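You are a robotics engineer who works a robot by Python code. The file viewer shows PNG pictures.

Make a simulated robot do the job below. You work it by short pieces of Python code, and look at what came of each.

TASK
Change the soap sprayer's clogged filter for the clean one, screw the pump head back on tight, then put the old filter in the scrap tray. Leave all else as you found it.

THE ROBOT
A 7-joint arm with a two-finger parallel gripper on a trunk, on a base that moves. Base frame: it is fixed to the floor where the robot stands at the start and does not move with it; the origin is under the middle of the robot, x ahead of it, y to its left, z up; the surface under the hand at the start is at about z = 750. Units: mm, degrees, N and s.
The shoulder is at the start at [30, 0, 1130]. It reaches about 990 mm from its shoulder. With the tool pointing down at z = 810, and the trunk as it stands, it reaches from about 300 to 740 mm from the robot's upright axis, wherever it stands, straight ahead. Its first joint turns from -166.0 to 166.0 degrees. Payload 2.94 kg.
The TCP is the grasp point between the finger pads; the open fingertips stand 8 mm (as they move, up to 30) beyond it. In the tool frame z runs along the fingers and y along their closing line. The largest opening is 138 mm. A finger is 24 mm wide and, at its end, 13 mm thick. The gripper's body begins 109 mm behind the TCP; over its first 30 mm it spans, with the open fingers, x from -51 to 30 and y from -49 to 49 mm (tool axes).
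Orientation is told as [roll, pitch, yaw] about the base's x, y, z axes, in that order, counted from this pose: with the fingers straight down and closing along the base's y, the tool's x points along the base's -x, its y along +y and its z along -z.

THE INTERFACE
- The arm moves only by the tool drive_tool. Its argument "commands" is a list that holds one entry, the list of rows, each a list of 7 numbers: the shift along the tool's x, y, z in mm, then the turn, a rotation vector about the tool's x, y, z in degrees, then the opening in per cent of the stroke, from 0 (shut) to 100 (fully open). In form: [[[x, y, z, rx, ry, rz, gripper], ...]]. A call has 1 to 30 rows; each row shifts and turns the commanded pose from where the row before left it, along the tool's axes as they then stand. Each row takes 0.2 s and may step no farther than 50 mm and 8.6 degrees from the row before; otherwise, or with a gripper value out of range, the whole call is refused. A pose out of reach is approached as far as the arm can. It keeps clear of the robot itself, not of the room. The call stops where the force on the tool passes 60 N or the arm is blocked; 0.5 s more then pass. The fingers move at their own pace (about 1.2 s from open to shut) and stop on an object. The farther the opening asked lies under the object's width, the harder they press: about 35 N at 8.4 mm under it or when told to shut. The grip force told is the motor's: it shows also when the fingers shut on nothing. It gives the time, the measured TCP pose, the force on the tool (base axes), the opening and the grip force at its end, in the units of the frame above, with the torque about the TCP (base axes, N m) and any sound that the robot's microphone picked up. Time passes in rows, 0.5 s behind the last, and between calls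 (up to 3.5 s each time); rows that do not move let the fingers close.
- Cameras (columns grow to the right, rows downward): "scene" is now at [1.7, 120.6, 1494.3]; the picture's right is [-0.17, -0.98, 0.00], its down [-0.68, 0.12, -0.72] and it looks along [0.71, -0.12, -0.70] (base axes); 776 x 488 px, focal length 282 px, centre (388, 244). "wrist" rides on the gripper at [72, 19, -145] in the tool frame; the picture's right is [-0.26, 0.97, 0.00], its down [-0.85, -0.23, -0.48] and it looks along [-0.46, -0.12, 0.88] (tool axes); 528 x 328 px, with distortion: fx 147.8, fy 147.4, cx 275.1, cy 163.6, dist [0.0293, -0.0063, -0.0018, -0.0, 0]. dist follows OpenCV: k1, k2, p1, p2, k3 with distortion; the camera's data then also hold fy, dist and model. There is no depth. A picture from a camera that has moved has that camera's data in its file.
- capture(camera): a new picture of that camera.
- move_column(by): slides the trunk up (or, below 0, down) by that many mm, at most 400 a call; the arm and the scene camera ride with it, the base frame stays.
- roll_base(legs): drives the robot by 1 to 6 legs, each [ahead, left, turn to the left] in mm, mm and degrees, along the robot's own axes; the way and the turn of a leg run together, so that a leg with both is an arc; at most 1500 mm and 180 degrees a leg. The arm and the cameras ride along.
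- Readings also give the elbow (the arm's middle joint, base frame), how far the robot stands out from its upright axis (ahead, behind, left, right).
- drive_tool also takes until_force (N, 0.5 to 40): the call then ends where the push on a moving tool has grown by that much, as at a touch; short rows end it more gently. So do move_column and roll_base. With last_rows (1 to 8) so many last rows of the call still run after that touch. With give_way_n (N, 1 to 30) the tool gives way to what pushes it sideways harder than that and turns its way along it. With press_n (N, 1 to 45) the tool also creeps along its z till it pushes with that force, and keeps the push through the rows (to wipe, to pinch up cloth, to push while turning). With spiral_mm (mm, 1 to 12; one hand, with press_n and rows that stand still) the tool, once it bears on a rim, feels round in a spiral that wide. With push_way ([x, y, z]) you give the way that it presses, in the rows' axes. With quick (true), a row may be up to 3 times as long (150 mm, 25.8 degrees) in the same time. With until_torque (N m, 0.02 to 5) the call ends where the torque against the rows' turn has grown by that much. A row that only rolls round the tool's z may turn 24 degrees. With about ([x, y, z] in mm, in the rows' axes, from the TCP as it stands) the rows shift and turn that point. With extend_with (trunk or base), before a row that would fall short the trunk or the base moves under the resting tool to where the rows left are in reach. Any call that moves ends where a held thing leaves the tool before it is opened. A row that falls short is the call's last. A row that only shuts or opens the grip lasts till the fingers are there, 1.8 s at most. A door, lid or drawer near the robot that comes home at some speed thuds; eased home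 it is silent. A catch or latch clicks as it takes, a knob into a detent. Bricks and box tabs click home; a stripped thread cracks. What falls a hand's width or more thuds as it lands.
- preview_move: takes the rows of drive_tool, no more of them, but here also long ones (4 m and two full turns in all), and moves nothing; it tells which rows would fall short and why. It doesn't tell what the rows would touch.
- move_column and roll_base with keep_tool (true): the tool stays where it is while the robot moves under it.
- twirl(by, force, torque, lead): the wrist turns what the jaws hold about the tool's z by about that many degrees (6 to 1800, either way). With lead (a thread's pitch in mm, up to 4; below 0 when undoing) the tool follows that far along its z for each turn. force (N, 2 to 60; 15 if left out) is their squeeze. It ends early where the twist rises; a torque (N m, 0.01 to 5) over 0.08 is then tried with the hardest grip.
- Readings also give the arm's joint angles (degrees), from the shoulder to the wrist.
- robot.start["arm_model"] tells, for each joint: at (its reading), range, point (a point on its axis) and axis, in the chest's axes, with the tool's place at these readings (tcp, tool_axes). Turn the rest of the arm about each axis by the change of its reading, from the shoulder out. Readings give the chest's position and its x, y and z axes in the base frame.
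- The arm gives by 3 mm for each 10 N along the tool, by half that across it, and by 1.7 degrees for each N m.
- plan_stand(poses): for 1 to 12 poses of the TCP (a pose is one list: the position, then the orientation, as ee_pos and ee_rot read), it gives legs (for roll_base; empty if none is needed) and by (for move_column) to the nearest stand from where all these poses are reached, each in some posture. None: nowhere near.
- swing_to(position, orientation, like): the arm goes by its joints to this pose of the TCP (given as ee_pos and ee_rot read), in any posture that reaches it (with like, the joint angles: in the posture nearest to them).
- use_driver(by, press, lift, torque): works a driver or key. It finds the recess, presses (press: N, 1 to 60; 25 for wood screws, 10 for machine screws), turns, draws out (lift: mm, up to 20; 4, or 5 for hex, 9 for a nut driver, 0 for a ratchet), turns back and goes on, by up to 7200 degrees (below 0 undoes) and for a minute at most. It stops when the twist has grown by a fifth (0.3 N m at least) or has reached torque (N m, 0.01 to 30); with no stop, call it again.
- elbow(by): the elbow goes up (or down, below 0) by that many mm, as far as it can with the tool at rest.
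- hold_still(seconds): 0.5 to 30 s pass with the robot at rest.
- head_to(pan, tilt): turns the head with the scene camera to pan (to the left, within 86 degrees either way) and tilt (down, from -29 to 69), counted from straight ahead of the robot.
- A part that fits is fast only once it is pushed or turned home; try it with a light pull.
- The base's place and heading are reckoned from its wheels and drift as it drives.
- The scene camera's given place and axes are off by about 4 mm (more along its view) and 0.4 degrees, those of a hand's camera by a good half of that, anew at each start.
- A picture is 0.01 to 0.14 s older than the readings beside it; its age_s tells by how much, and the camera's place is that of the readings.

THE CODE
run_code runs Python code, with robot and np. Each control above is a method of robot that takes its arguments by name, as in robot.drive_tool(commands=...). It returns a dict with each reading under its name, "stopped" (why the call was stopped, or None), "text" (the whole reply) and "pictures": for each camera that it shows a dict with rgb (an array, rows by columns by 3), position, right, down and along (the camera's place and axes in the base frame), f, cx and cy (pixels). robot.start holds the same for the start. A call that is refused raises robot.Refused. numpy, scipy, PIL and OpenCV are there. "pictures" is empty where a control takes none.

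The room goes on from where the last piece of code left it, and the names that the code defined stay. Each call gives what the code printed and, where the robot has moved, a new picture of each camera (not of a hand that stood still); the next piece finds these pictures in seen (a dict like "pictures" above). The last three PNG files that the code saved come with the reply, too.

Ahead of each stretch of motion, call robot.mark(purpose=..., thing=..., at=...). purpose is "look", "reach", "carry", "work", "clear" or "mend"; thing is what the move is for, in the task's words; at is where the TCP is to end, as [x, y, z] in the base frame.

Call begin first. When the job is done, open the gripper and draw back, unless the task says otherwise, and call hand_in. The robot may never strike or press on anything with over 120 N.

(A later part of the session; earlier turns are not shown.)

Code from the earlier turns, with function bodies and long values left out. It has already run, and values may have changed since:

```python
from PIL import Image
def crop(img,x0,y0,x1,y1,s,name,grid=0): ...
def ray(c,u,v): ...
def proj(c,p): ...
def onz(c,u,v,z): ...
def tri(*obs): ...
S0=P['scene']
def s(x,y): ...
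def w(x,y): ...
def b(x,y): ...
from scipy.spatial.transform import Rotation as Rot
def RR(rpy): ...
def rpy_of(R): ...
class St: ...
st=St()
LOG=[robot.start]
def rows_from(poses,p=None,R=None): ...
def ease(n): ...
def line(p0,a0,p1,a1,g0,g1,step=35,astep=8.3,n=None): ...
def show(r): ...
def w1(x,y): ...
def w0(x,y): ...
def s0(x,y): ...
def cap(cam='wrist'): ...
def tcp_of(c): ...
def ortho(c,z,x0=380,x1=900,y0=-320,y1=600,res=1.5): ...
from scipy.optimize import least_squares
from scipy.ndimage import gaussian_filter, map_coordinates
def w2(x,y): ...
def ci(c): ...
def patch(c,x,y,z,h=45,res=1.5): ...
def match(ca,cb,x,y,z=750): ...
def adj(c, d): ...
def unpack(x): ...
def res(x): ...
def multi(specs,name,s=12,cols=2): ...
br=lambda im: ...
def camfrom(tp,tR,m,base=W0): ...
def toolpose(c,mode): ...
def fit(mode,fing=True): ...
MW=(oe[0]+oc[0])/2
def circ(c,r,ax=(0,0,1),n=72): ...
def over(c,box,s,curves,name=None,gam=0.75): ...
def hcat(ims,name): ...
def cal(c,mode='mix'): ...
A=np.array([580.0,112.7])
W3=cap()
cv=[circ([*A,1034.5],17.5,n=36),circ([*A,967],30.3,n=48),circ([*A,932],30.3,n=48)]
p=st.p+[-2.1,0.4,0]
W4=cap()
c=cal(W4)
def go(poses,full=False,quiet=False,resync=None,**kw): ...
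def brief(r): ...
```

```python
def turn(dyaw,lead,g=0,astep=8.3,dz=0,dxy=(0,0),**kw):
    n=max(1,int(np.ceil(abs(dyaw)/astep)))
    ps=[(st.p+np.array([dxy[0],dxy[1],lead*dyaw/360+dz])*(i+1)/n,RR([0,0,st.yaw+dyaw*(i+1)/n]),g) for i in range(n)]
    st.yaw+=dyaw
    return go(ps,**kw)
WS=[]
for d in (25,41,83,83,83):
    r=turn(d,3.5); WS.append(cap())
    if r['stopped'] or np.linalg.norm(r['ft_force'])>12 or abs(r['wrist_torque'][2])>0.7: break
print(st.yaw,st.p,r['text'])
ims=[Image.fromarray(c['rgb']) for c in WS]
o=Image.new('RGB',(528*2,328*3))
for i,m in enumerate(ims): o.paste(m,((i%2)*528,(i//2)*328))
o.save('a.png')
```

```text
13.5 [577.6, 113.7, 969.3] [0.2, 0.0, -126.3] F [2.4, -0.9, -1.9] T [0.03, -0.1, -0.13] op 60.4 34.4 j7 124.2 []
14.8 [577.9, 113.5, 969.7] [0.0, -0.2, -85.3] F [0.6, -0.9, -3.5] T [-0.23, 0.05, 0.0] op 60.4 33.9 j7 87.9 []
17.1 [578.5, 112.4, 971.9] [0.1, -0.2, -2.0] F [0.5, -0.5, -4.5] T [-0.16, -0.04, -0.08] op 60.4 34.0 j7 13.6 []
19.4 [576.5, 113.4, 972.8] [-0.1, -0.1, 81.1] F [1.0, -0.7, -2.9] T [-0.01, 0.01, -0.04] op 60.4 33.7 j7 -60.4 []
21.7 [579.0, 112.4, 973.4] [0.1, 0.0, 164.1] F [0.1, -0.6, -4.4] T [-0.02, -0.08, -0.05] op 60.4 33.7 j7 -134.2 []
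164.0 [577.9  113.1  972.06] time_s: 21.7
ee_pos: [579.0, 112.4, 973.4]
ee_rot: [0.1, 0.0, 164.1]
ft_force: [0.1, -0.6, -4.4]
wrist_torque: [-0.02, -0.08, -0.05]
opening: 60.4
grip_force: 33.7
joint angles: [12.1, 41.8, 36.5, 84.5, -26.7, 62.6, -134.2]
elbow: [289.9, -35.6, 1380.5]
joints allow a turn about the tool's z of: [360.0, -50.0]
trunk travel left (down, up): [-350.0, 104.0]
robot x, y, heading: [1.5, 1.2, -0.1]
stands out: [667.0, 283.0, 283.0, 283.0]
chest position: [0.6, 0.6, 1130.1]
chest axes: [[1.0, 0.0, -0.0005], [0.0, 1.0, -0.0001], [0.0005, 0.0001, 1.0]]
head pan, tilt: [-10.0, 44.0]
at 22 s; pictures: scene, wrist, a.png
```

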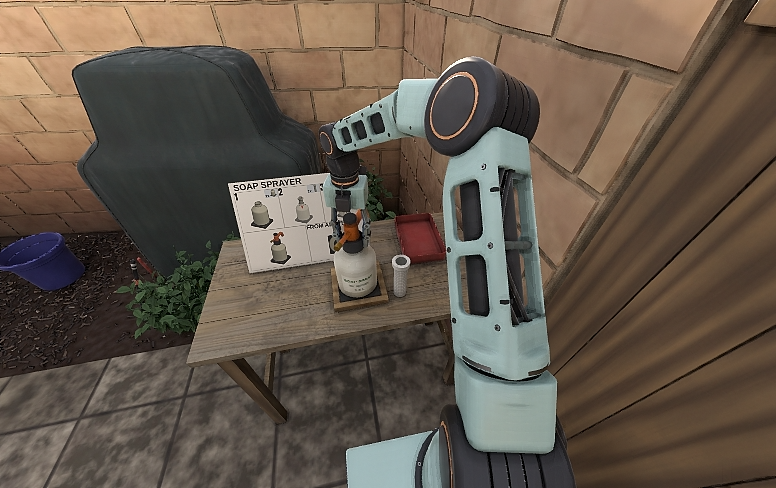

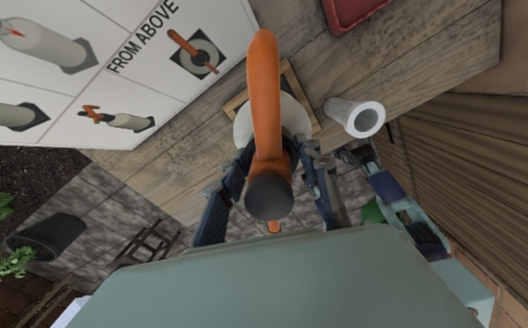

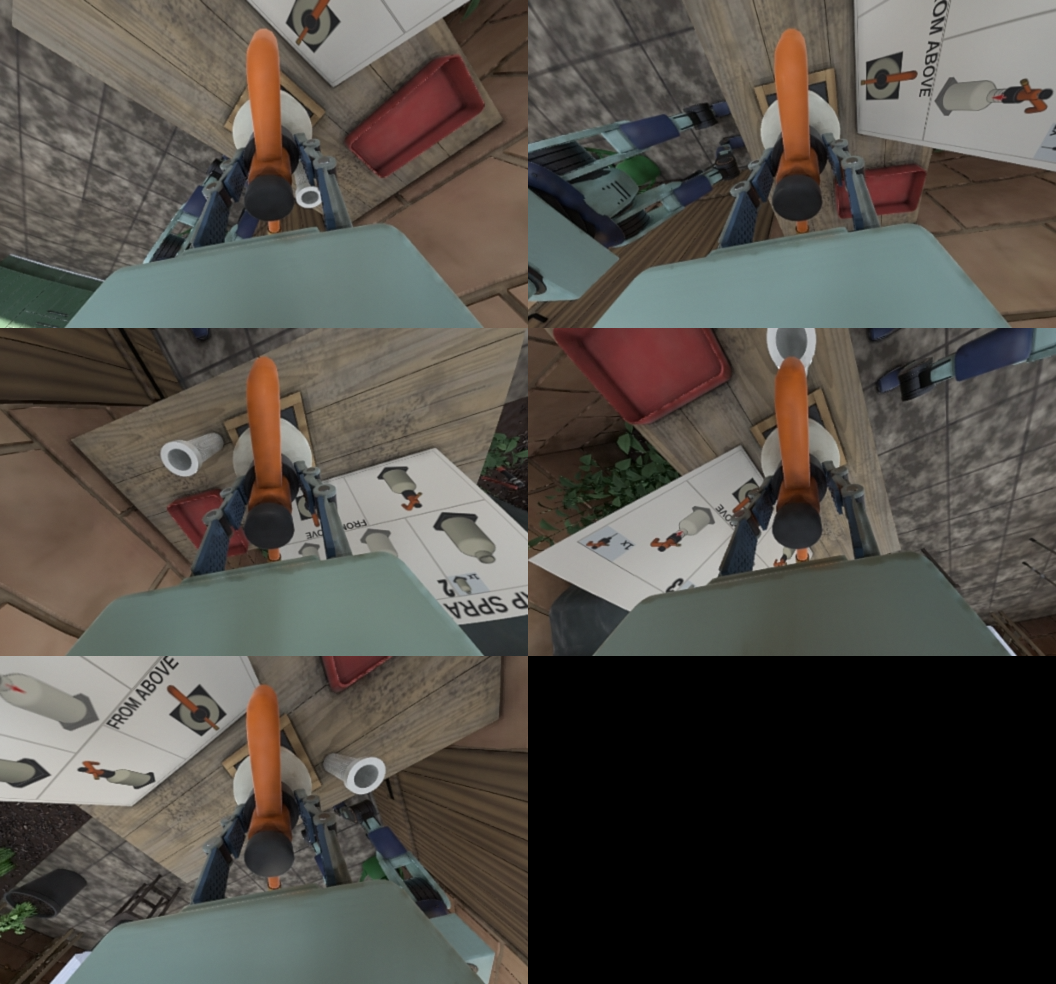

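```python
r=turn(32,3.5,dz=1.2); 
r=robot.hold_still(seconds=0.5); print(r['text']); st.last=r
W5=cap(); S5=cap('scene')
crop(WS[3]['rgb'],40,170,200,250,8,'a.png')
crop(S5['rgb'],315,170,415,310,8,'b.png',10)
```

```text
23.0 [578.7, 112.3, 973.0] [-0.1, 0.0, -164.3] F [-0.3, 0.5, -6.9] T [0.07, 0.05, -0.03] op 60.4 34.0 j7 -162.7 []
time_s: 23.5
ee_pos: [579.0, 112.4, 972.9]
ee_rot: [-0.1, -0.1, -164.3]
ft_force: [1.3, 0.2, -4.9]
mean force: [0.05, 0.31, -5.2]
wrist_torque: [0.0, 0.01, 0.03]
opening: 60.4
grip_force: 34.4
joint angles: [16.1, 44.1, 43.3, 84.3, -31.8, 64.4, -162.7]
elbow: [293.1, -50.3, 1373.4]
trunk travel left (down, up): [-350.0, 104.0]
robot x, y, heading: [1.5, 1.2, -0.1]
stands out: [678.0, 283.0, 283.0, 283.0]
chest position: [0.7, 0.6, 1130.1]
chest axes: [[1.0, 0.0, -0.0006], [0.0, 1.0, -0.0001], [0.0006, 0.0001, 1.0]]
head pan, tilt: [-10.0, 44.0]
at 23 s; pictures: scene, wrist, a.png, b.png
```

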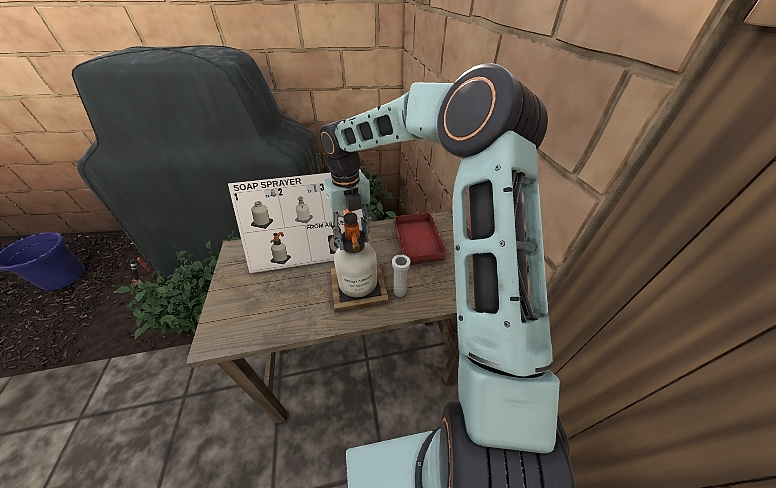

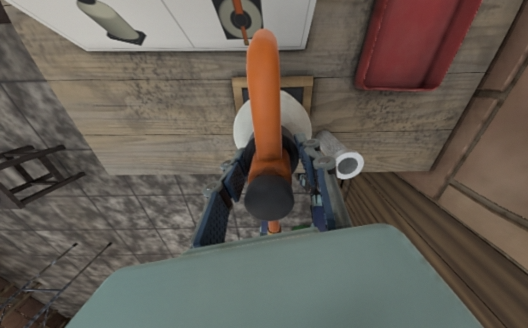

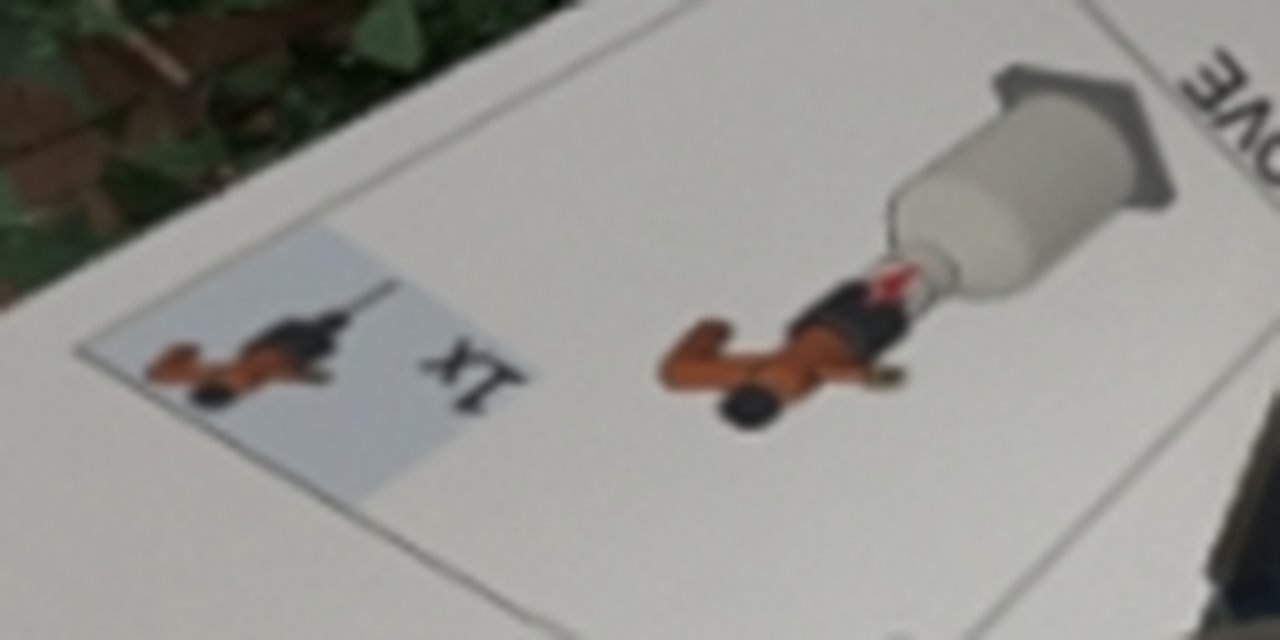

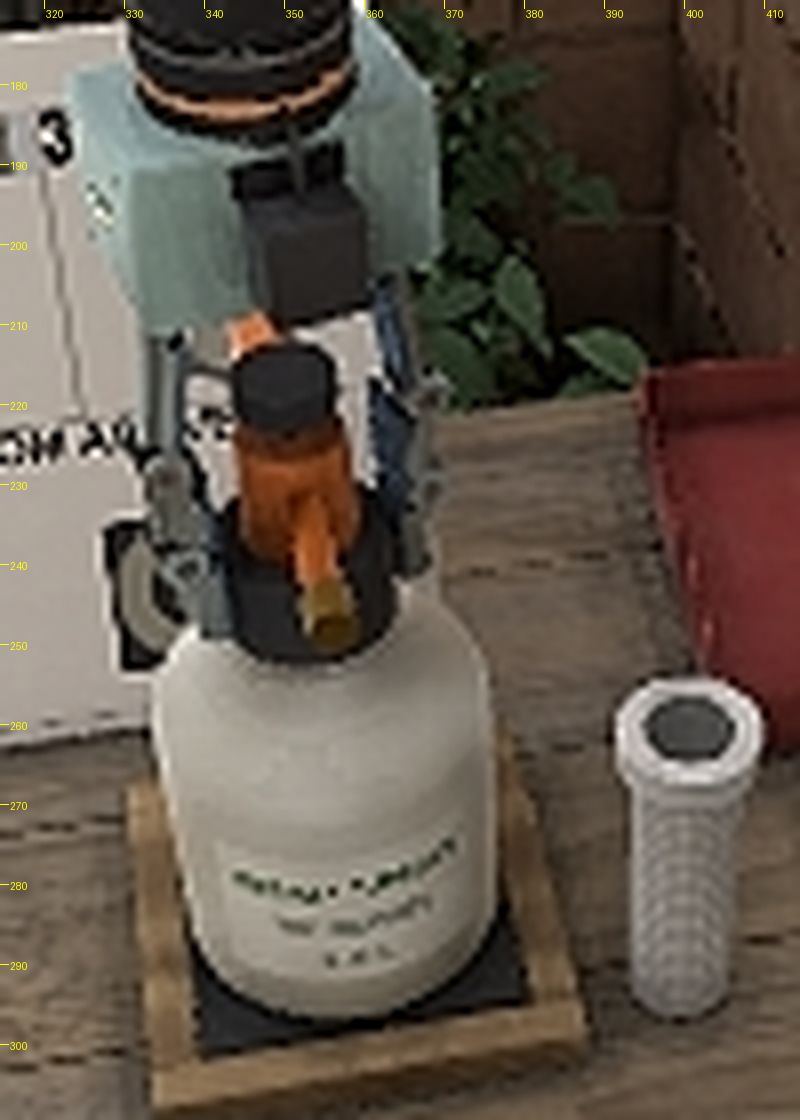

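```python
def shift(a,b_,box):
    x0,y0,x1,y1=box
    A_=a['rgb'].astype(np.float32).mean(2); B_=b_['rgb'].astype(np.float32).mean(2)
    A_=gaussian_filter(A_,.7)-gaussian_filter(A_,4); B_=gaussian_filter(B_,.7)-gaussian_filter(B_,4)
    ys,xs=np.mgrid[y0:y1,x0:x1]; t=A_[y0:y1,x0:x1]
    f=lambda p:(p[2]*map_coordinates(B_,[ys+p[1],xs+p[0]],order=3)-t).ravel()
    return least_squares(f,[0,0,1],diff_step=None,x_scale=1,jac='3-point').x[:2] if False else min(((np.sum(f([dx,dy,1])**2),round(dx,2),round(dy,2)) for dx in np.arange(-1.5,1.6,.1) for dy in np.arange(-2,1.1,.1)))[1:]
def shift(a,b_,box,rng=2.):
    x0,y0,x1,y1=box
    A_=a['rgb'].astype(np.float64).mean(2); B_=b_['rgb'].astype(np.float64).mean(2)
    A_=gaussian_filter(A_,.7)-gaussian_filter(A_,4); B_=gaussian_filter(B_,.7)-gaussian_filter(B_,4)
    from scipy.ndimage import spline_filter
    B_=spline_filter(B_); ys,xs=np.mgrid[y0:y1,x0:x1]; t=A_[y0:y1,x0:x1].ravel()
    def f(p): return -np.corrcoef(map_coordinates(B_,[ys+p[1],xs+p[0]],order=3,prefilter=False).ravel(),t)[0,1]
    best=min(((f((dx,dy)),dx,dy) for dx in np.arange(-rng,rng+.1,.5) for dy in np.arange(-rng,rng+.1,.5)))
    from scipy.optimize import minimize
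    o=minimize(f,np.array(best[1:])+0.01,method='Nelder-Mead',options=dict(initial_simplex=np.array(best[1:])+np.array([[0,0],[.3,0],[0,.3]]),xatol=0.005)); return o.x,-o.fun
for n,bx in [('label',(342,274,372,292)),('bottle foot',(340,291,372,299)),('frame',(332,299,388,313)),('filter',(389,252,412,298)),('collar bottom',(344,249,352,256)),('card',(240,195,300,260))]:
    print(n,shift(S0,S5,bx))
for n,bx in [('bottle left',(229,110,243,140)),('bottle right',(300,105,316,128)),('knob',(243,200,296,222)),('handle',(244,25,284,60))]:
    print(n,shift(W4,W5,bx,3))
```

```text
label (array([0.19, 0.01]), np.float64(0.9684926570059104))
bottle foot (array([ 0.06, -0.01]), np.float64(0.9938219735420551))
frame (array([-0.02,  0.01]), np.float64(0.9947442691700472))
filter (array([ 0.05, -0.  ]), np.float64(0.9931668049178495))
collar bottom (array([ 0.17, -0.98]), np.float64(0.9824896638291375))
card (array([-0.05, -0.09]), np.float64(0.9969989232965845))
bottle left (array([ 0.7 , -0.87]), np.float64(0.9866216490412048))
bottle right (array([-0.46, -0.27]), np.float64(0.958702755082921))
knob (array([-0.33, -0.06]), np.float64(0.8346128767337001))
handle (array([1.72, 0.16]), np.float64(0.6935684162992138))
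at 23 s; pictures: none, as the robot has not moved
```

```python
p=st.p+[0,0,1.5]
r=go([(p,st.R,0)]*4)
S6=cap('scene')
for n,bx in [('label',(342,274,372,292)),('bottle foot',(340,291,372,299)),('collar bottom',(344,249,352,256))]:
    print(n,shift(S0,S6,bx))
```

```text
24.3 [579.5, 111.8, 975.3] [-0.1, -0.1, -164.3] F [-0.8, -0.5, -6.5] T [0.01, 0.03, 0.0] op 60.4 34.7 j7 -162.8 ['mean force: [-0.18, -0.08, -6.0]']
label (array([ 0.24, -0.44]), np.float64(0.8752284423150127))
bottle foot (array([ 0.2 , -0.31]), np.float64(0.9838010375449169))
collar bottom (array([-0.21, -1.74]), np.float64(0.988592014541241))
at 24 s; pictures: scene, wrist
```

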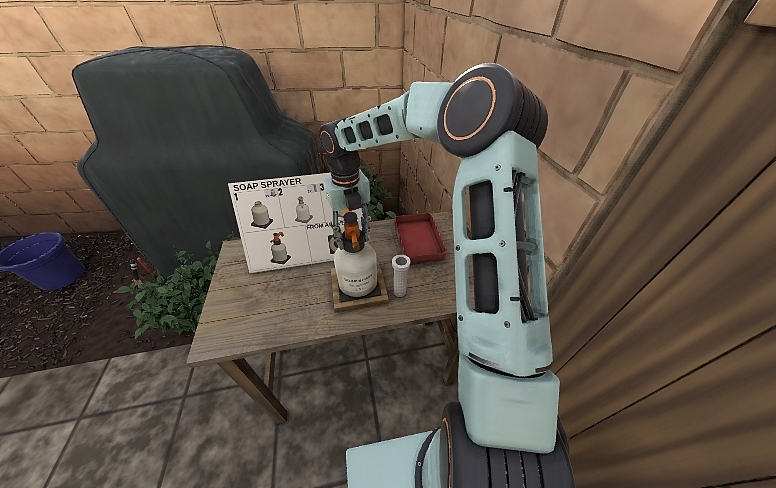

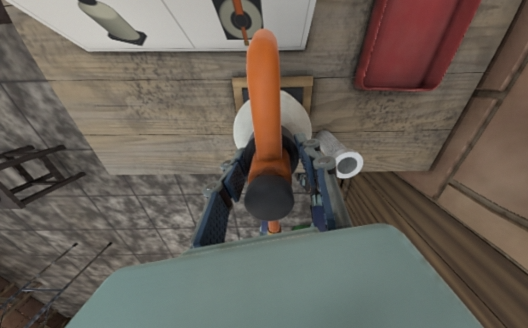

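```python
def rewind(p,yaw0,yaw1,g=62,zup=1075,zdown=None,xy=None):
    ps=[]
    ps+=line(p,[0,0,yaw0],[p[0],p[1],zup],[0,0,yaw0],g,g,step=45)
    n=int(np.ceil(abs(yaw1-yaw0)/23.5))+1
    w=np.ones(n); w[0]=w[-1]=0.5; t=np.cumsum(w)/w.sum()
    ps+=[(np.array([p[0],p[1],zup]),RR([0,0,yaw0+(yaw1-yaw0)*k]),g) for k in t]
    return ps
robot.mark(purpose='work',thing='pump head (new grip to go on unscrewing)',at=[579,113,972])
p=st.p+[0,0,-3.2]; print(p)
r=go([(p,st.R,0),(p,st.R,0),(p,st.R,62),(p,st.R,62)])
r=go(rewind(st.p,196,-164)); st.yaw=-164.
r=go(line(st.p,[0,0,-164],[st.p[0],st.p[1],972.2],[0,0,-164],62,58,step=35))
W6=cap(); c=cal(W6)
ct=camfrom(np.zeros(3),np.eye(3),MW,W6)
def intool(c,curves,box=(200,100,350,250),s=7,name='a.png'):
    k=camfrom(np.zeros(3),np.eye(3),MW,c); return over(k,box,s,curves,name)
headcv=lambda dz=0,dx=0,dy=0:[circ([dx,dy,-66.5+dz],17.5,n=36),circ([dx,dy,1.5+dz],30.3,n=48),circ([dx,dy,36.5+dz],30.3,n=48)]
hcat([intool(W4,headcv(),(225,110,315,230),7,None),intool(W6,headcv(),(225,110,315,230),7,None)],'a.png')
```

```text
[577.9  113.1  971.87]
25.4 [580.1, 112.9, 973.4] [0.0, -0.1, -164.3] F [0.3, 0.5, -0.9] T [0.04, 0.01, -0.01] op 86.0 0.0 j7 -162.6 ['mean force: [-0.17, -0.16, -0.68]']
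30.2 [579.0, 113.5, 1077.5] [-0.2, 0.1, -164.2] F [-0.1, 0.4, 0.1] T [0.0, -0.03, 0.02] op 86.0 0.2 j7 165.5 []
31.7 [579.2, 114.9, 973.9] [-0.1, 0.3, -164.1] F [-0.2, 0.8, -0.4] T [-0.03, 0.0, -0.03] op 80.0 0.1 j7 163.5 []
at 32 s; pictures: scene, wrist, a.png
```

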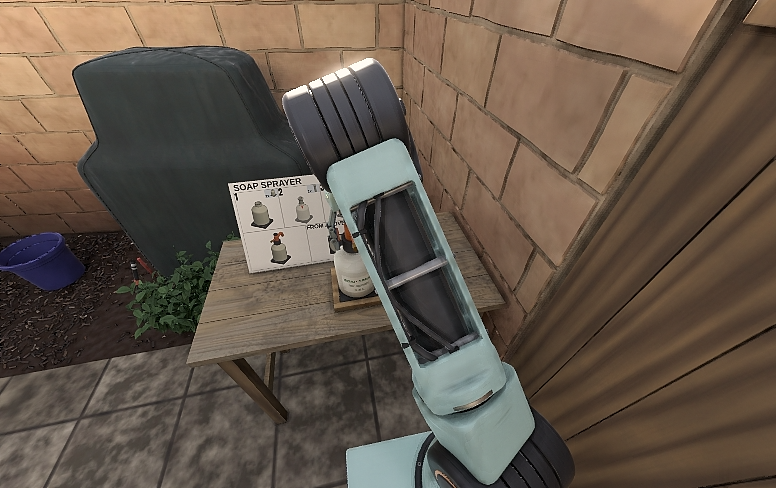

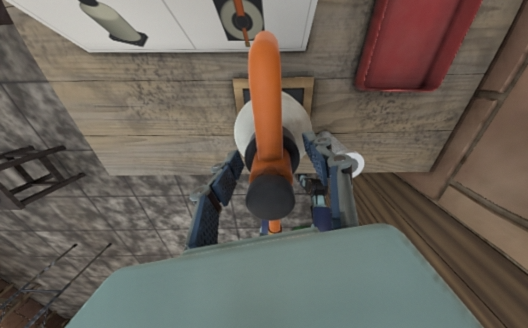

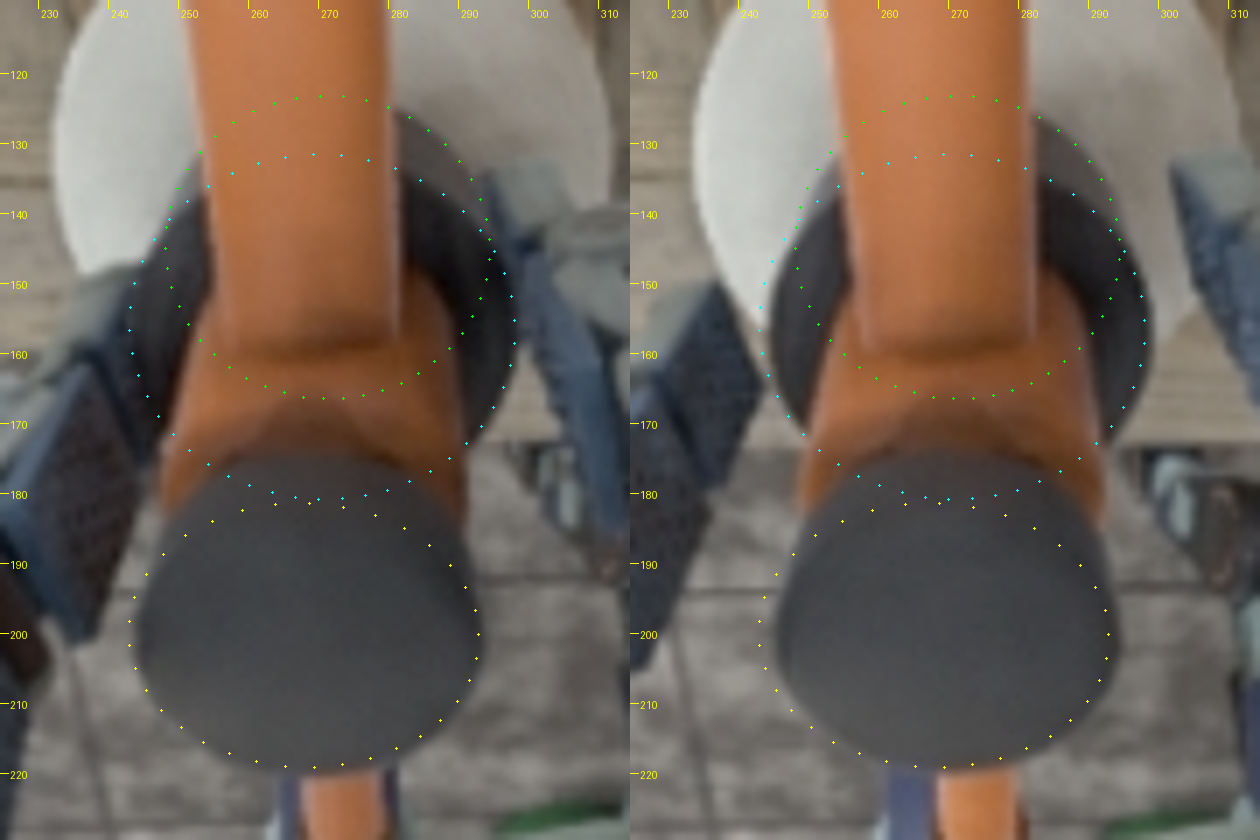

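```python
AM=robot.start['arm_model']; Q0=np.array(AM['at']); RG=np.array(AM['range']); PT=np.array(AM['point']); AX=np.array(AM['axis']); AX/=np.linalg.norm(AX,axis=1)[:,None]
U_,_,V_=np.linalg.svd(np.array(AM['tool_axes']).T); TA=U_@V_
def fk(q,ch=(0,0.5,1130.2),allp=False):
    R=np.eye(3);t=np.zeros(3);P_=[]
    for i in range(7):
        P_.append(R@PT[i]+t+ch)
        Ri=Rot.from_rotvec(AX[i]*(q[i]-Q0[i]),degrees=True).as_matrix()
        t=R@(PT[i]-Ri@PT[i])+t; R=R@Ri
    p=R@np.array(AM['tcp'])+t+ch
    return (p,R@TA,np.array(P_)) if allp else (p,R@TA)
print(fk(st.last['joint angles'])[0],st.last['ee_pos'])
def ik(p,R,q0,ch=(0,0.5,1130.2),w=0.02):
    def f(q):
        a,B=fk(q,ch); return np.r_[a-p,Rot.from_matrix(R.T@B).as_rotvec(degrees=True)*5,w*(q-q0)]
    o=least_squares(f,np.clip(q0,RG[:,0]+1,RG[:,1]-1),bounds=(RG[:,0],RG[:,1])); return o.x,np.linalg.norm(o.fun[:6])
def toolR(z,x):
    z=np.array(z,float);z/=np.linalg.norm(z);x=np.array(x,float);x-=z*(x@z);x/=np.linalg.norm(x);return np.stack([x,np.cross(z,x),z],1)
rng=np.random.default_rng(0)
def sols(p,R,ch=(0,0.5,1130.2),n=10):
    out=[]
    for k in range(n):
        q0=np.array([rng.uniform(-60,60),rng.uniform(10,90),rng.uniform(-100,100),90,rng.uniform(-120,120),rng.uniform(-80,80),rng.uniform(-120,120)])
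        q,e=ik(p,R,q0,ch,0.005)
        if e<1: out.append(q)
    return out
for az in (0,30,60,-30):
  for tilt in (90,70,55):
    z=np.array([np.cos(np.radians(az))*np.sin(np.radians(tilt)),np.sin(np.radians(az))*np.sin(np.radians(tilt)),-np.cos(np.radians(tilt))])
    R=toolR(z,[0,0,-1]); p=np.array([579,113,956])-15*z
    L=sols(p,R,n=6); L.sort(key=lambda q:-np.min(np.minimum(q-RG[:,0],RG[:,1]-q)))
    print(az,tilt,len(L),[ (q.round(0),fk(q,allp=True)[2][3].round(0)) for q in L[:2]])
```

```text
[579.75 114.59 974.35] [579.2, 114.9, 973.9]
0 90 4 [(array([-79.,  82., -51., 135.,  42., -66.,  54.]), array([ 124.,  349., 1156.])), (array([  -8.,   57.,   14.,  135., -164.,  104.,  172.]), array([ 345.,   55., 1299.]))]
0 70 6 [(array([ -2.,  38.,  21., 139.,  23., -71., -14.]), array([ 278.,   21., 1392.])), (array([-26.,  36.,  -4., 139.,  22., -65.,   1.]), array([ 248.,  103., 1400.]))]
0 55 5 [(array([ 26.,  38.,  52., 135.,  40., -53., -42.]), array([ 256.,  -80., 1401.])), (array([  3.,  28.,  25., 135.,  34., -43., -25.]), array([ 227.,    4., 1434.]))]
30 90 6 [(array([ 25.,  58.,  18., 133., -43., -86., -17.]), array([ 327., -125., 1295.])), (array([ 49.,  70.,  41., 133., -49., -67., -35.]), array([ 275., -248., 1227.]))]
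30 70 6 [(array([-51.,  64., -60., 137., -26., -92.,  48.]), array([ 261.,  239., 1274.])), (array([ 44.,  47.,  42., 137., -30., -49., -25.]), array([ 251., -178., 1355.]))]
30 55 6 [(array([ -22.,   29.,  -26.,  133.,  133.,   47., -151.]), array([ 222.,   64., 1430.])), (array([ -33.,   33.,  -38.,  133.,  132.,   51., -145.]), array([ 223.,  102., 1419.]))]
60 90 6 [(array([ 41.,  63.,  26., 110., -93., -67.,  10.]), array([ 291., -209., 1268.])), (array([ 49.,  67.,  36., 110., -99., -59.,  11.]), array([ 269., -245., 1245.]))]
60 70 5 [(array([ 70.,  81.,  72., 115.,  -0.,  15., -95.]), array([ 184., -323., 1177.])), (array([ 39.,  48.,  27., 115., -95., -49.,  23.]), array([ 262., -168., 1351.]))]
60 55 6 [(array([ 66.,  71.,  75., 115., -39.,  20., -47.]), array([ 203., -299., 1236.])), (array([ 66.,  75.,  78., 115., -48.,  22., -39.]), array([ 201., -306., 1216.]))]
-30 90 6 [(array([-52.,  58., -13., 117.,  76., -78.,  -3.]), array([ 233.,  252., 1294.])), (array([-41.,  57.,  -1., 117.,  71., -87.,  -6.]), array([ 270.,  212., 1299.]))]
-30 70 6 [(array([-19.,  44.,  21., 121.,  69., -77., -22.]), array([ 282.,  103., 1368.])), (array([-18.,  44.,  23., 121.,  69., -78., -23.]), array([ 287.,   97., 1366.]))]
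-30 55 5 [(array([  3.,  42.,  44., 120.,  75., -71., -39.]), array([ 289.,   12., 1382.])), (array([-56.,  35., -26., 120.,  92., -35., -34.]), array([ 175.,  185., 1406.]))]
at 32 s; pictures: none, as the robot has not moved
```

```python
robot.mark(purpose='work',thing='pump head (unscrew)',at=[579,113,976])
p=st.p+st.R@[0,1.1,0]
r=go([(p,st.R,47),(p,st.R,0),(p,st.R,0),(p,st.R,0)])
def turn(dyaw,lead,g=0,astep=8.3,dz=0,dxy=(0,0),still=0,**kw):
    n=max(1,int(np.ceil(abs(dyaw)/astep)))
    ps=[(st.p+np.array([dxy[0],dxy[1],lead*dyaw/360+dz])*(i+1)/n,RR([0,0,st.yaw+dyaw*(i+1)/n]),g) for i in range(n)]
    ps+=[ps[-1]]*still
    st.yaw+=dyaw
    return go(ps,**kw)
r=turn(90,3,dz=1.0,still=2)
r=turn(90,3,dxy=(0,0.6),still=2)
S7=cap('scene')
for n,bx in [('label',(342,274,372,292)),('bottle foot',(340,291,372,299))]:
    print(n,shift(S0,S7,bx))
print(st.p,st.yaw)
```

```text
32.7 [579.9, 112.0, 974.6] [-0.1, 0.3, -164.1] F [0.9, 2.3, 0.4] T [0.0, 0.0, -0.04] op 60.2 34.4 j7 163.2 ['mean force: [0.55, 1.53, 0.13]']
36.3 [577.8, 113.0, 975.2] [0.0, 0.2, -74.3] F [-0.1, -0.1, -3.5] T [0.03, -0.03, -0.01] op 60.2 34.3 j7 83.5 ['mean force: [0.63, 0.36, -1.89]']
39.2 [580.3, 113.1, 975.5] [0.1, 0.1, 15.7] F [0.7, -0.4, -5.9] T [-0.11, 0.01, 0.06] op 60.2 34.3 j7 2.9 ['mean force: [-0.5, -0.15, -6.05]']
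label (array([-0.32, -0.17]), np.float64(0.929377871692498))
bottle foot (array([-0.16, -0.1 ]), np.float64(0.9892786567326264))
[578.2  112.64 974.7 ] 16.0
at 39 s; pictures: scene, wrist
```

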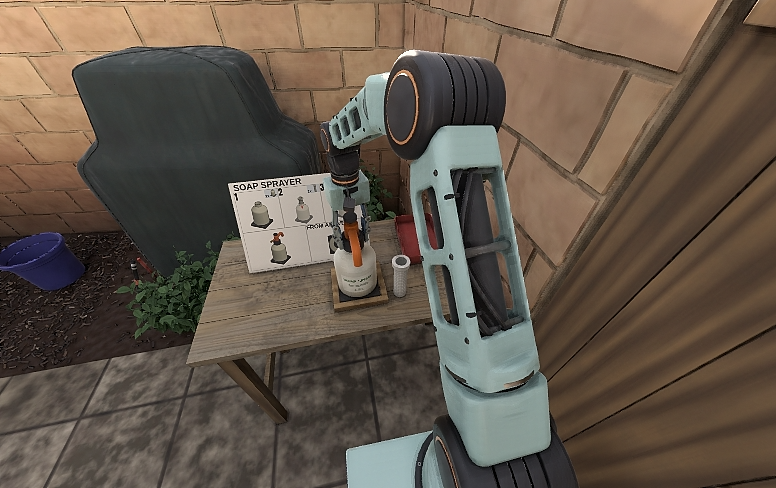

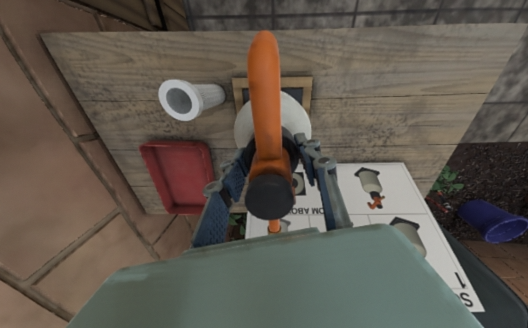

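```python
r=turn(86,1.0,still=3)
S7=cap('scene')
for n,bx in [('label',(342,274,372,292)),('bottle foot',(340,291,372,299))]:
    print(n,shift(S0,S7,bx))
print(st.p,st.yaw)
crop(S7['rgb'],305,180,415,310,8,'b.png',10)
```

```text
42.1 [578.5, 111.6, 978.1] [0.0, 0.2, 101.9] F [1.2, -2.6, -3.1] T [-0.3, 0.06, -0.05] op 60.2 34.1 j7 -73.4 ['mean force: [0.27, -2.64, -2.55]']
label (array([-0.46,  0.23]), np.float64(0.9309249091536699))
bottle foot (array([-0.37,  0.18]), np.float64(0.9920522042775854))
[578.2  112.64 974.94] 102.0
at 42 s; pictures: scene, wrist, b.png
```

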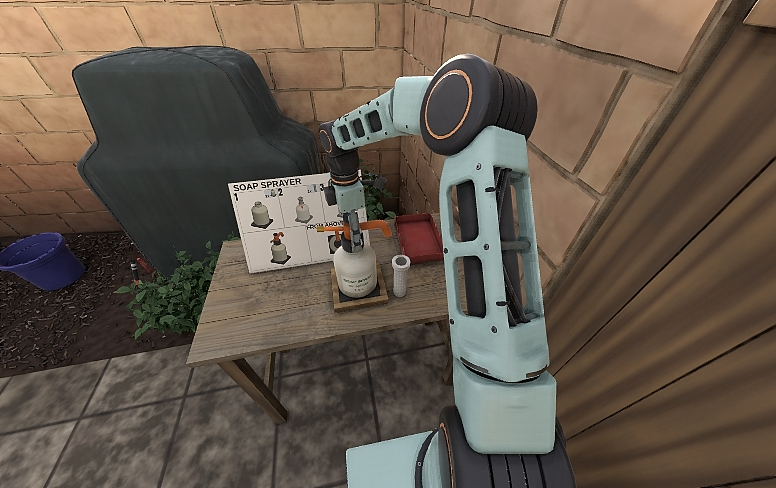

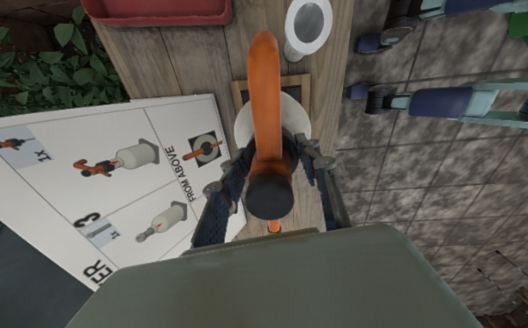

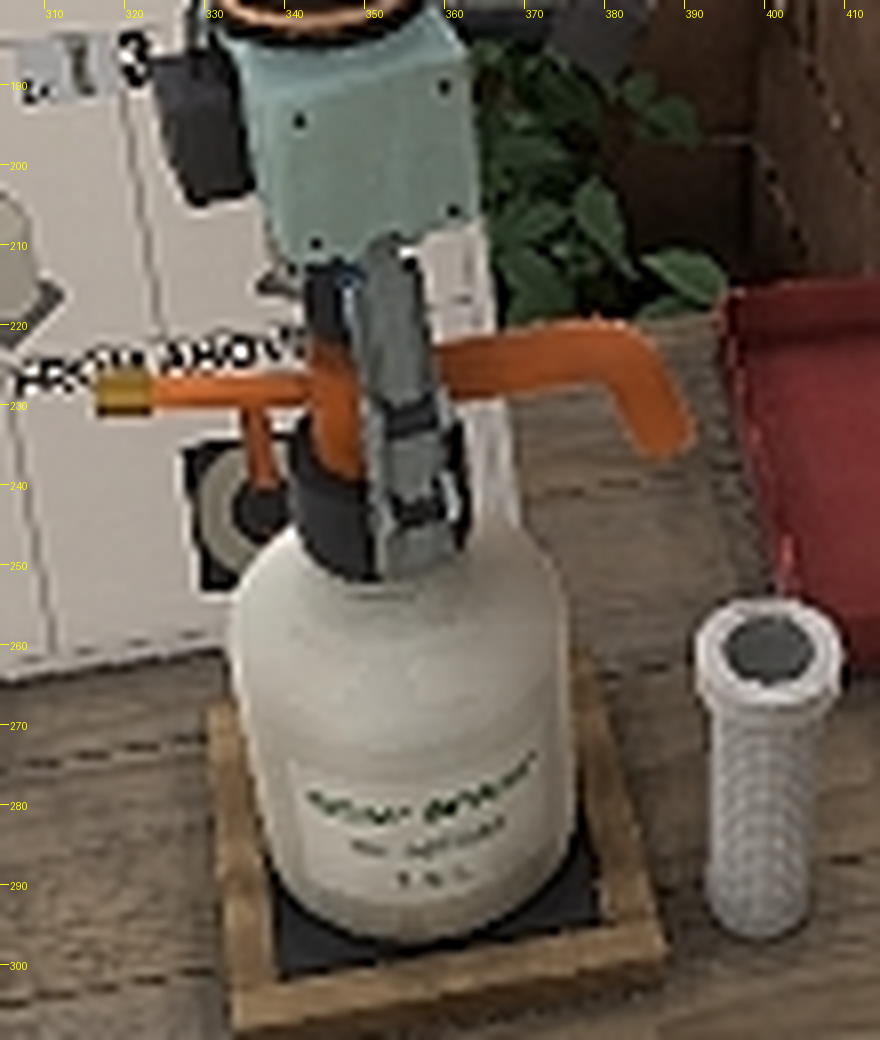

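```python
p=st.p+[0,-0.6,2.5]
r=go([(p,st.R,0)]*4)
S8=cap('scene')
for n,bx in [('label',(342,274,372,292)),('bottle foot',(340,291,372,299))]:
    print(n,shift(S7,S8,bx))
print('nozzle',shift(S7,S8,(314,225,330,233)),'hook',shift(S7,S8,(372,217,393,238)))
```

```text
43.0 [579.5, 112.1, 978.5] [-0.1, 0.1, 101.8] F [0.0, -1.9, -7.7] T [-0.28, -0.01, 0.0] op 60.2 34.4 j7 -73.5 ['mean force: [-0.1, -1.33, -6.85]']
label (array([ 0.29, -0.41]), np.float64(0.8902794404833894))
bottle foot (array([ 0.15, -0.25]), np.float64(0.9875001636349748))
nozzle (array([ 0.08, -0.3 ]), np.float64(0.9470884281089286)) hook (array([ 0.08, -0.19]), np.float64(0.9571900007682262))
at 43 s; pictures: scene, wrist
```

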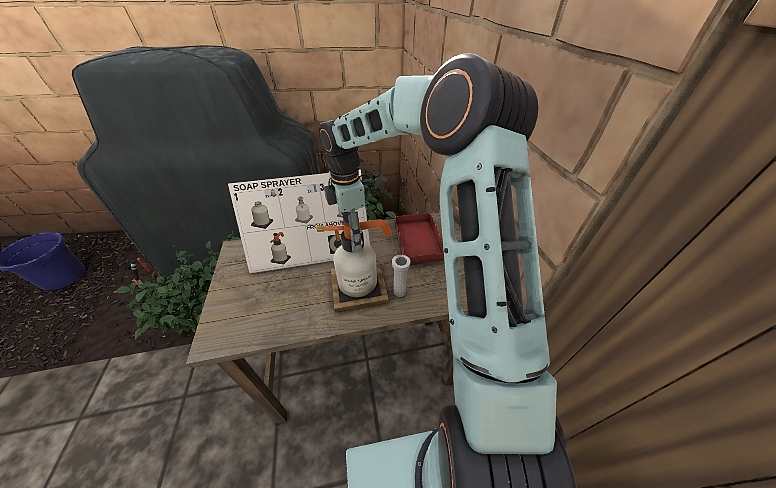

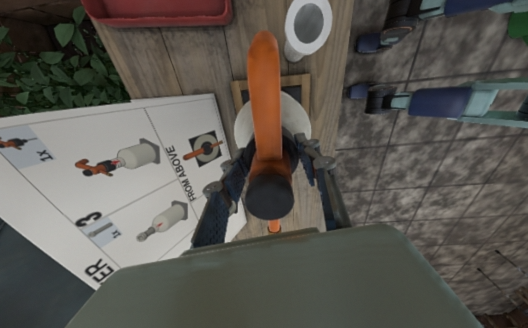

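```python
r=turn(100,0,dz=-0.4,still=3,full=True)
S9=cap('scene')
for n,bx in [('label',(342,274,372,292)),('bottle foot',(340,291,372,299)),('collar bottom',(344,249,352,256))]:
    print(n,shift(S0,S9,bx,3))
print(st.p,st.yaw)
crop(S9['rgb'],305,180,415,310,8,'b.png',10)
```

```text
time_s: 46.3
ee_pos: [578.9, 111.2, 977.0]
ee_rot: [-0.2, 0.3, -158.2]
ft_force: [0.1, -0.4, -5.3]
mean force: [0.03, 0.95, -5.05]
wrist_torque: [-0.01, 0.0, -0.01]
opening: 60.2
grip_force: 33.7
joint angles: [22.5, 48.6, 55.3, 84.4, -41.3, 68.6, -163.2]
elbow: [299.9, -83.0, 1353.7]
joints allow a turn about the tool's z of: [360.0, -20.0]
trunk travel left (down, up): [-350.0, 104.0]
robot x, y, heading: [1.5, 1.2, -0.1]
stands out: [675.0, 283.0, 283.0, 283.0]
chest position: [0.6, 0.6, 1130.4]
chest axes: [[1.0, 0.0, -0.0005], [0.0, 1.0, -0.0001], [0.0005, 0.0001, 1.0]]
head pan, tilt: [-10.0, 44.0]
label (array([0.41, 0.18]), np.float64(0.9499500571786287))
bottle foot (array([0.41, 0.15]), np.float64(0.9898017909885864))
collar bottom (array([ 0.55, -2.  ]), np.float64(0.9829843434723078))
[578.2  112.04 977.04] 202.0
at 46 s; pictures: scene, wrist, b.png
```

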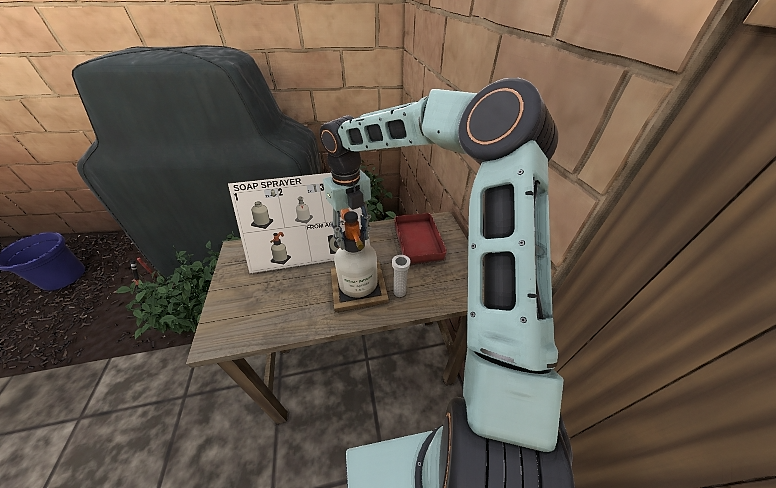

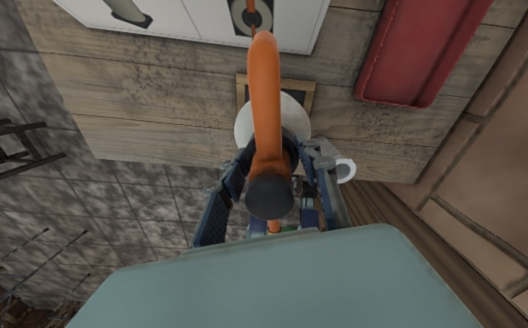

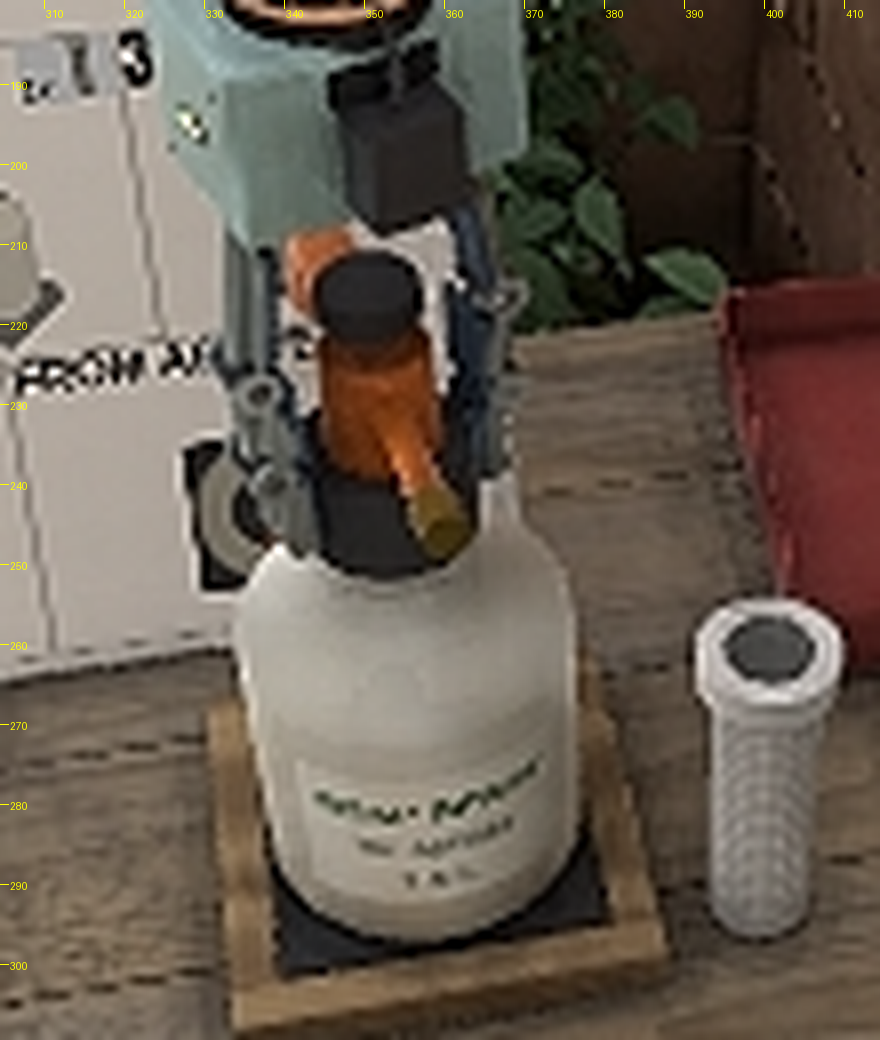

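```python
robot.mark(purpose='work',thing='pump head (new grip to go on unscrewing)',at=[579,113,975])
p=st.p+[0,0,-1.4]
r=go([(p,st.R,0),(p,st.R,62),(p,st.R,62)]+rewind(p,202,-158,zup=1078)+line([p[0],p[1],1078],[0,0,-158],[578.2,111.6,975.0],[0,0,-158],62,58,step=35)); st.yaw=-158.
W7=cap()
hcat([intool(W4,headcv(),(225,110,315,230),7,None),intool(W7,headcv(),(225,110,315,230),7,None)],'a.png')
```

```text
53.7 [580.7, 110.8, 979.5] [-0.1, 0.0, -158.1] F [-0.8, 0.0, -0.8] T [-0.02, -0.01, 0.03] op 80.7 0.1 j7 163.4 []
at 54 s; pictures: scene, wrist, a.png
```

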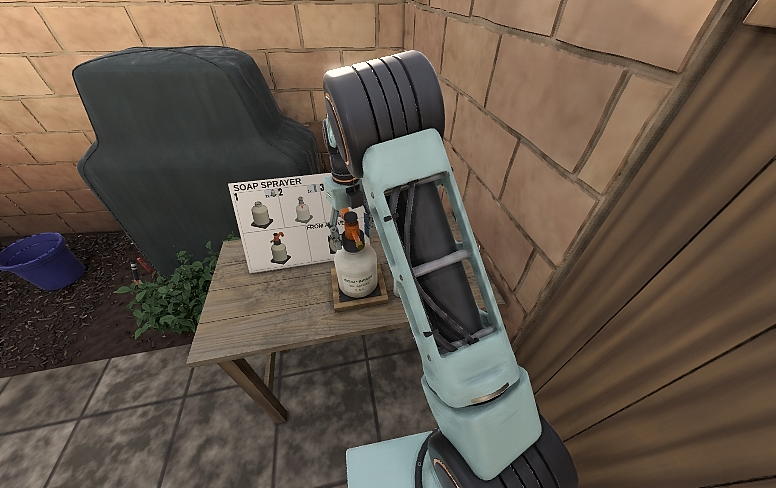

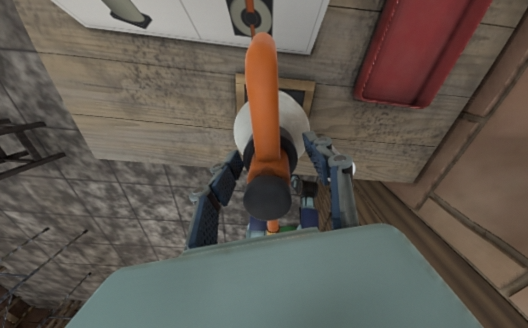

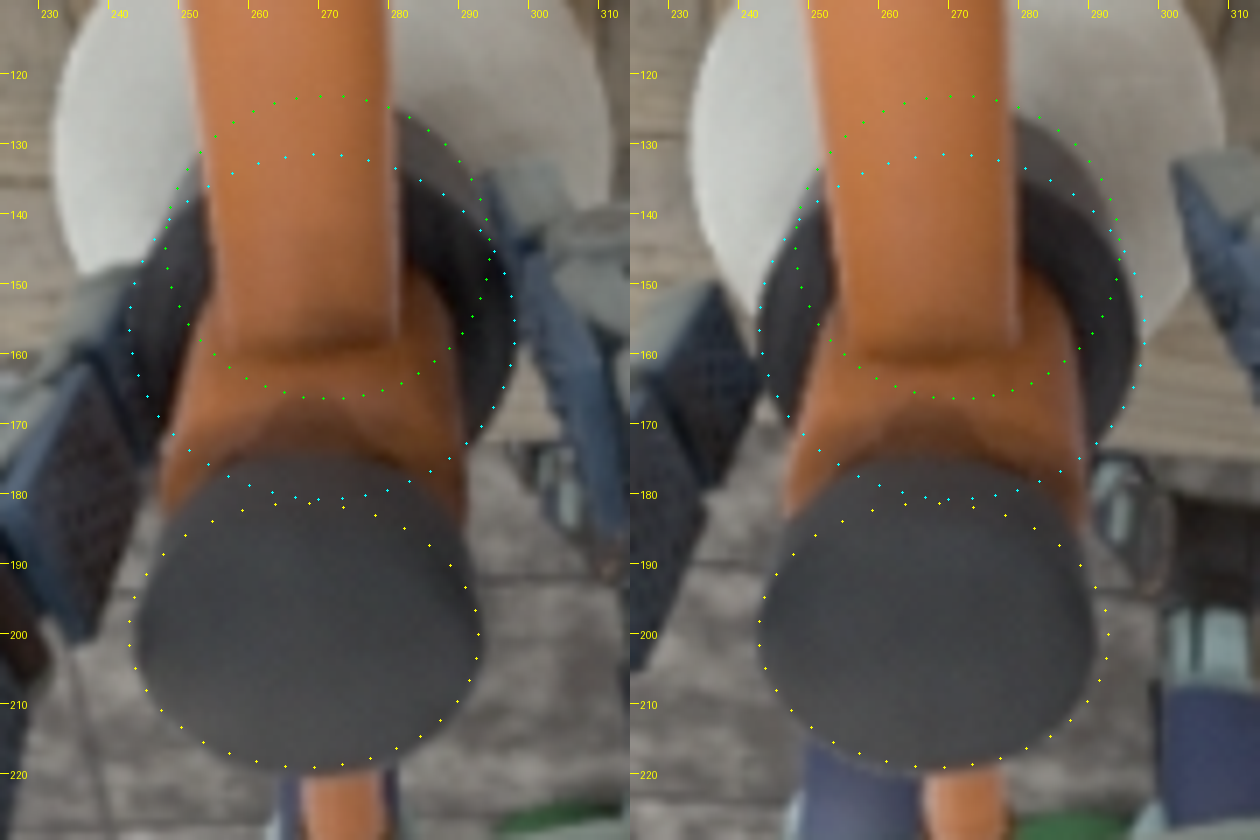

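```python
robot.mark(purpose='work',thing='pump head (unscrew)',at=[579,113,980])
p=st.p+st.R@[-1.0,-0.9,0]
r=go([(p,st.R,47),(p,st.R,0),(p,st.R,0),(p,st.R,0)])
W8=cap()
r=turn(80,3.5,dz=1.8,still=3)
S10=cap('scene')
for n,bx in [('label',(342,274,372,292)),('bottle foot',(340,291,372,299))]:
    print(n,shift(S9,S10,bx))
print(st.p,st.yaw)
hcat([intool(W4,headcv(),(225,110,315,230),7,None),intool(W8,headcv(),(225,110,315,230),7,None)],'a.png')
```

```text
55.0 [578.0, 111.6, 977.8] [-0.1, 0.0, -158.1] F [-0.5, 0.2, -0.3] T [-0.03, 0.01, -0.01] op 60.4 34.6 j7 163.5 ['mean force: [0.03, -0.44, 0.16]']
57.7 [576.1, 112.1, 978.9] [0.3, -0.2, -78.1] F [1.3, -0.7, -0.8] T [0.03, -0.06, -0.02] op 60.4 33.9 j7 92.5 ['mean force: [1.56, -0.81, -0.02]']
label (array([-0.19,  0.17]), np.float64(0.9614839216937376))
bottle foot (array([-0.19,  0.02]), np.float64(0.9948416108565081))
[576.94 112.06 977.58] -78.0
at 58 s; pictures: scene, wrist, a.png
```

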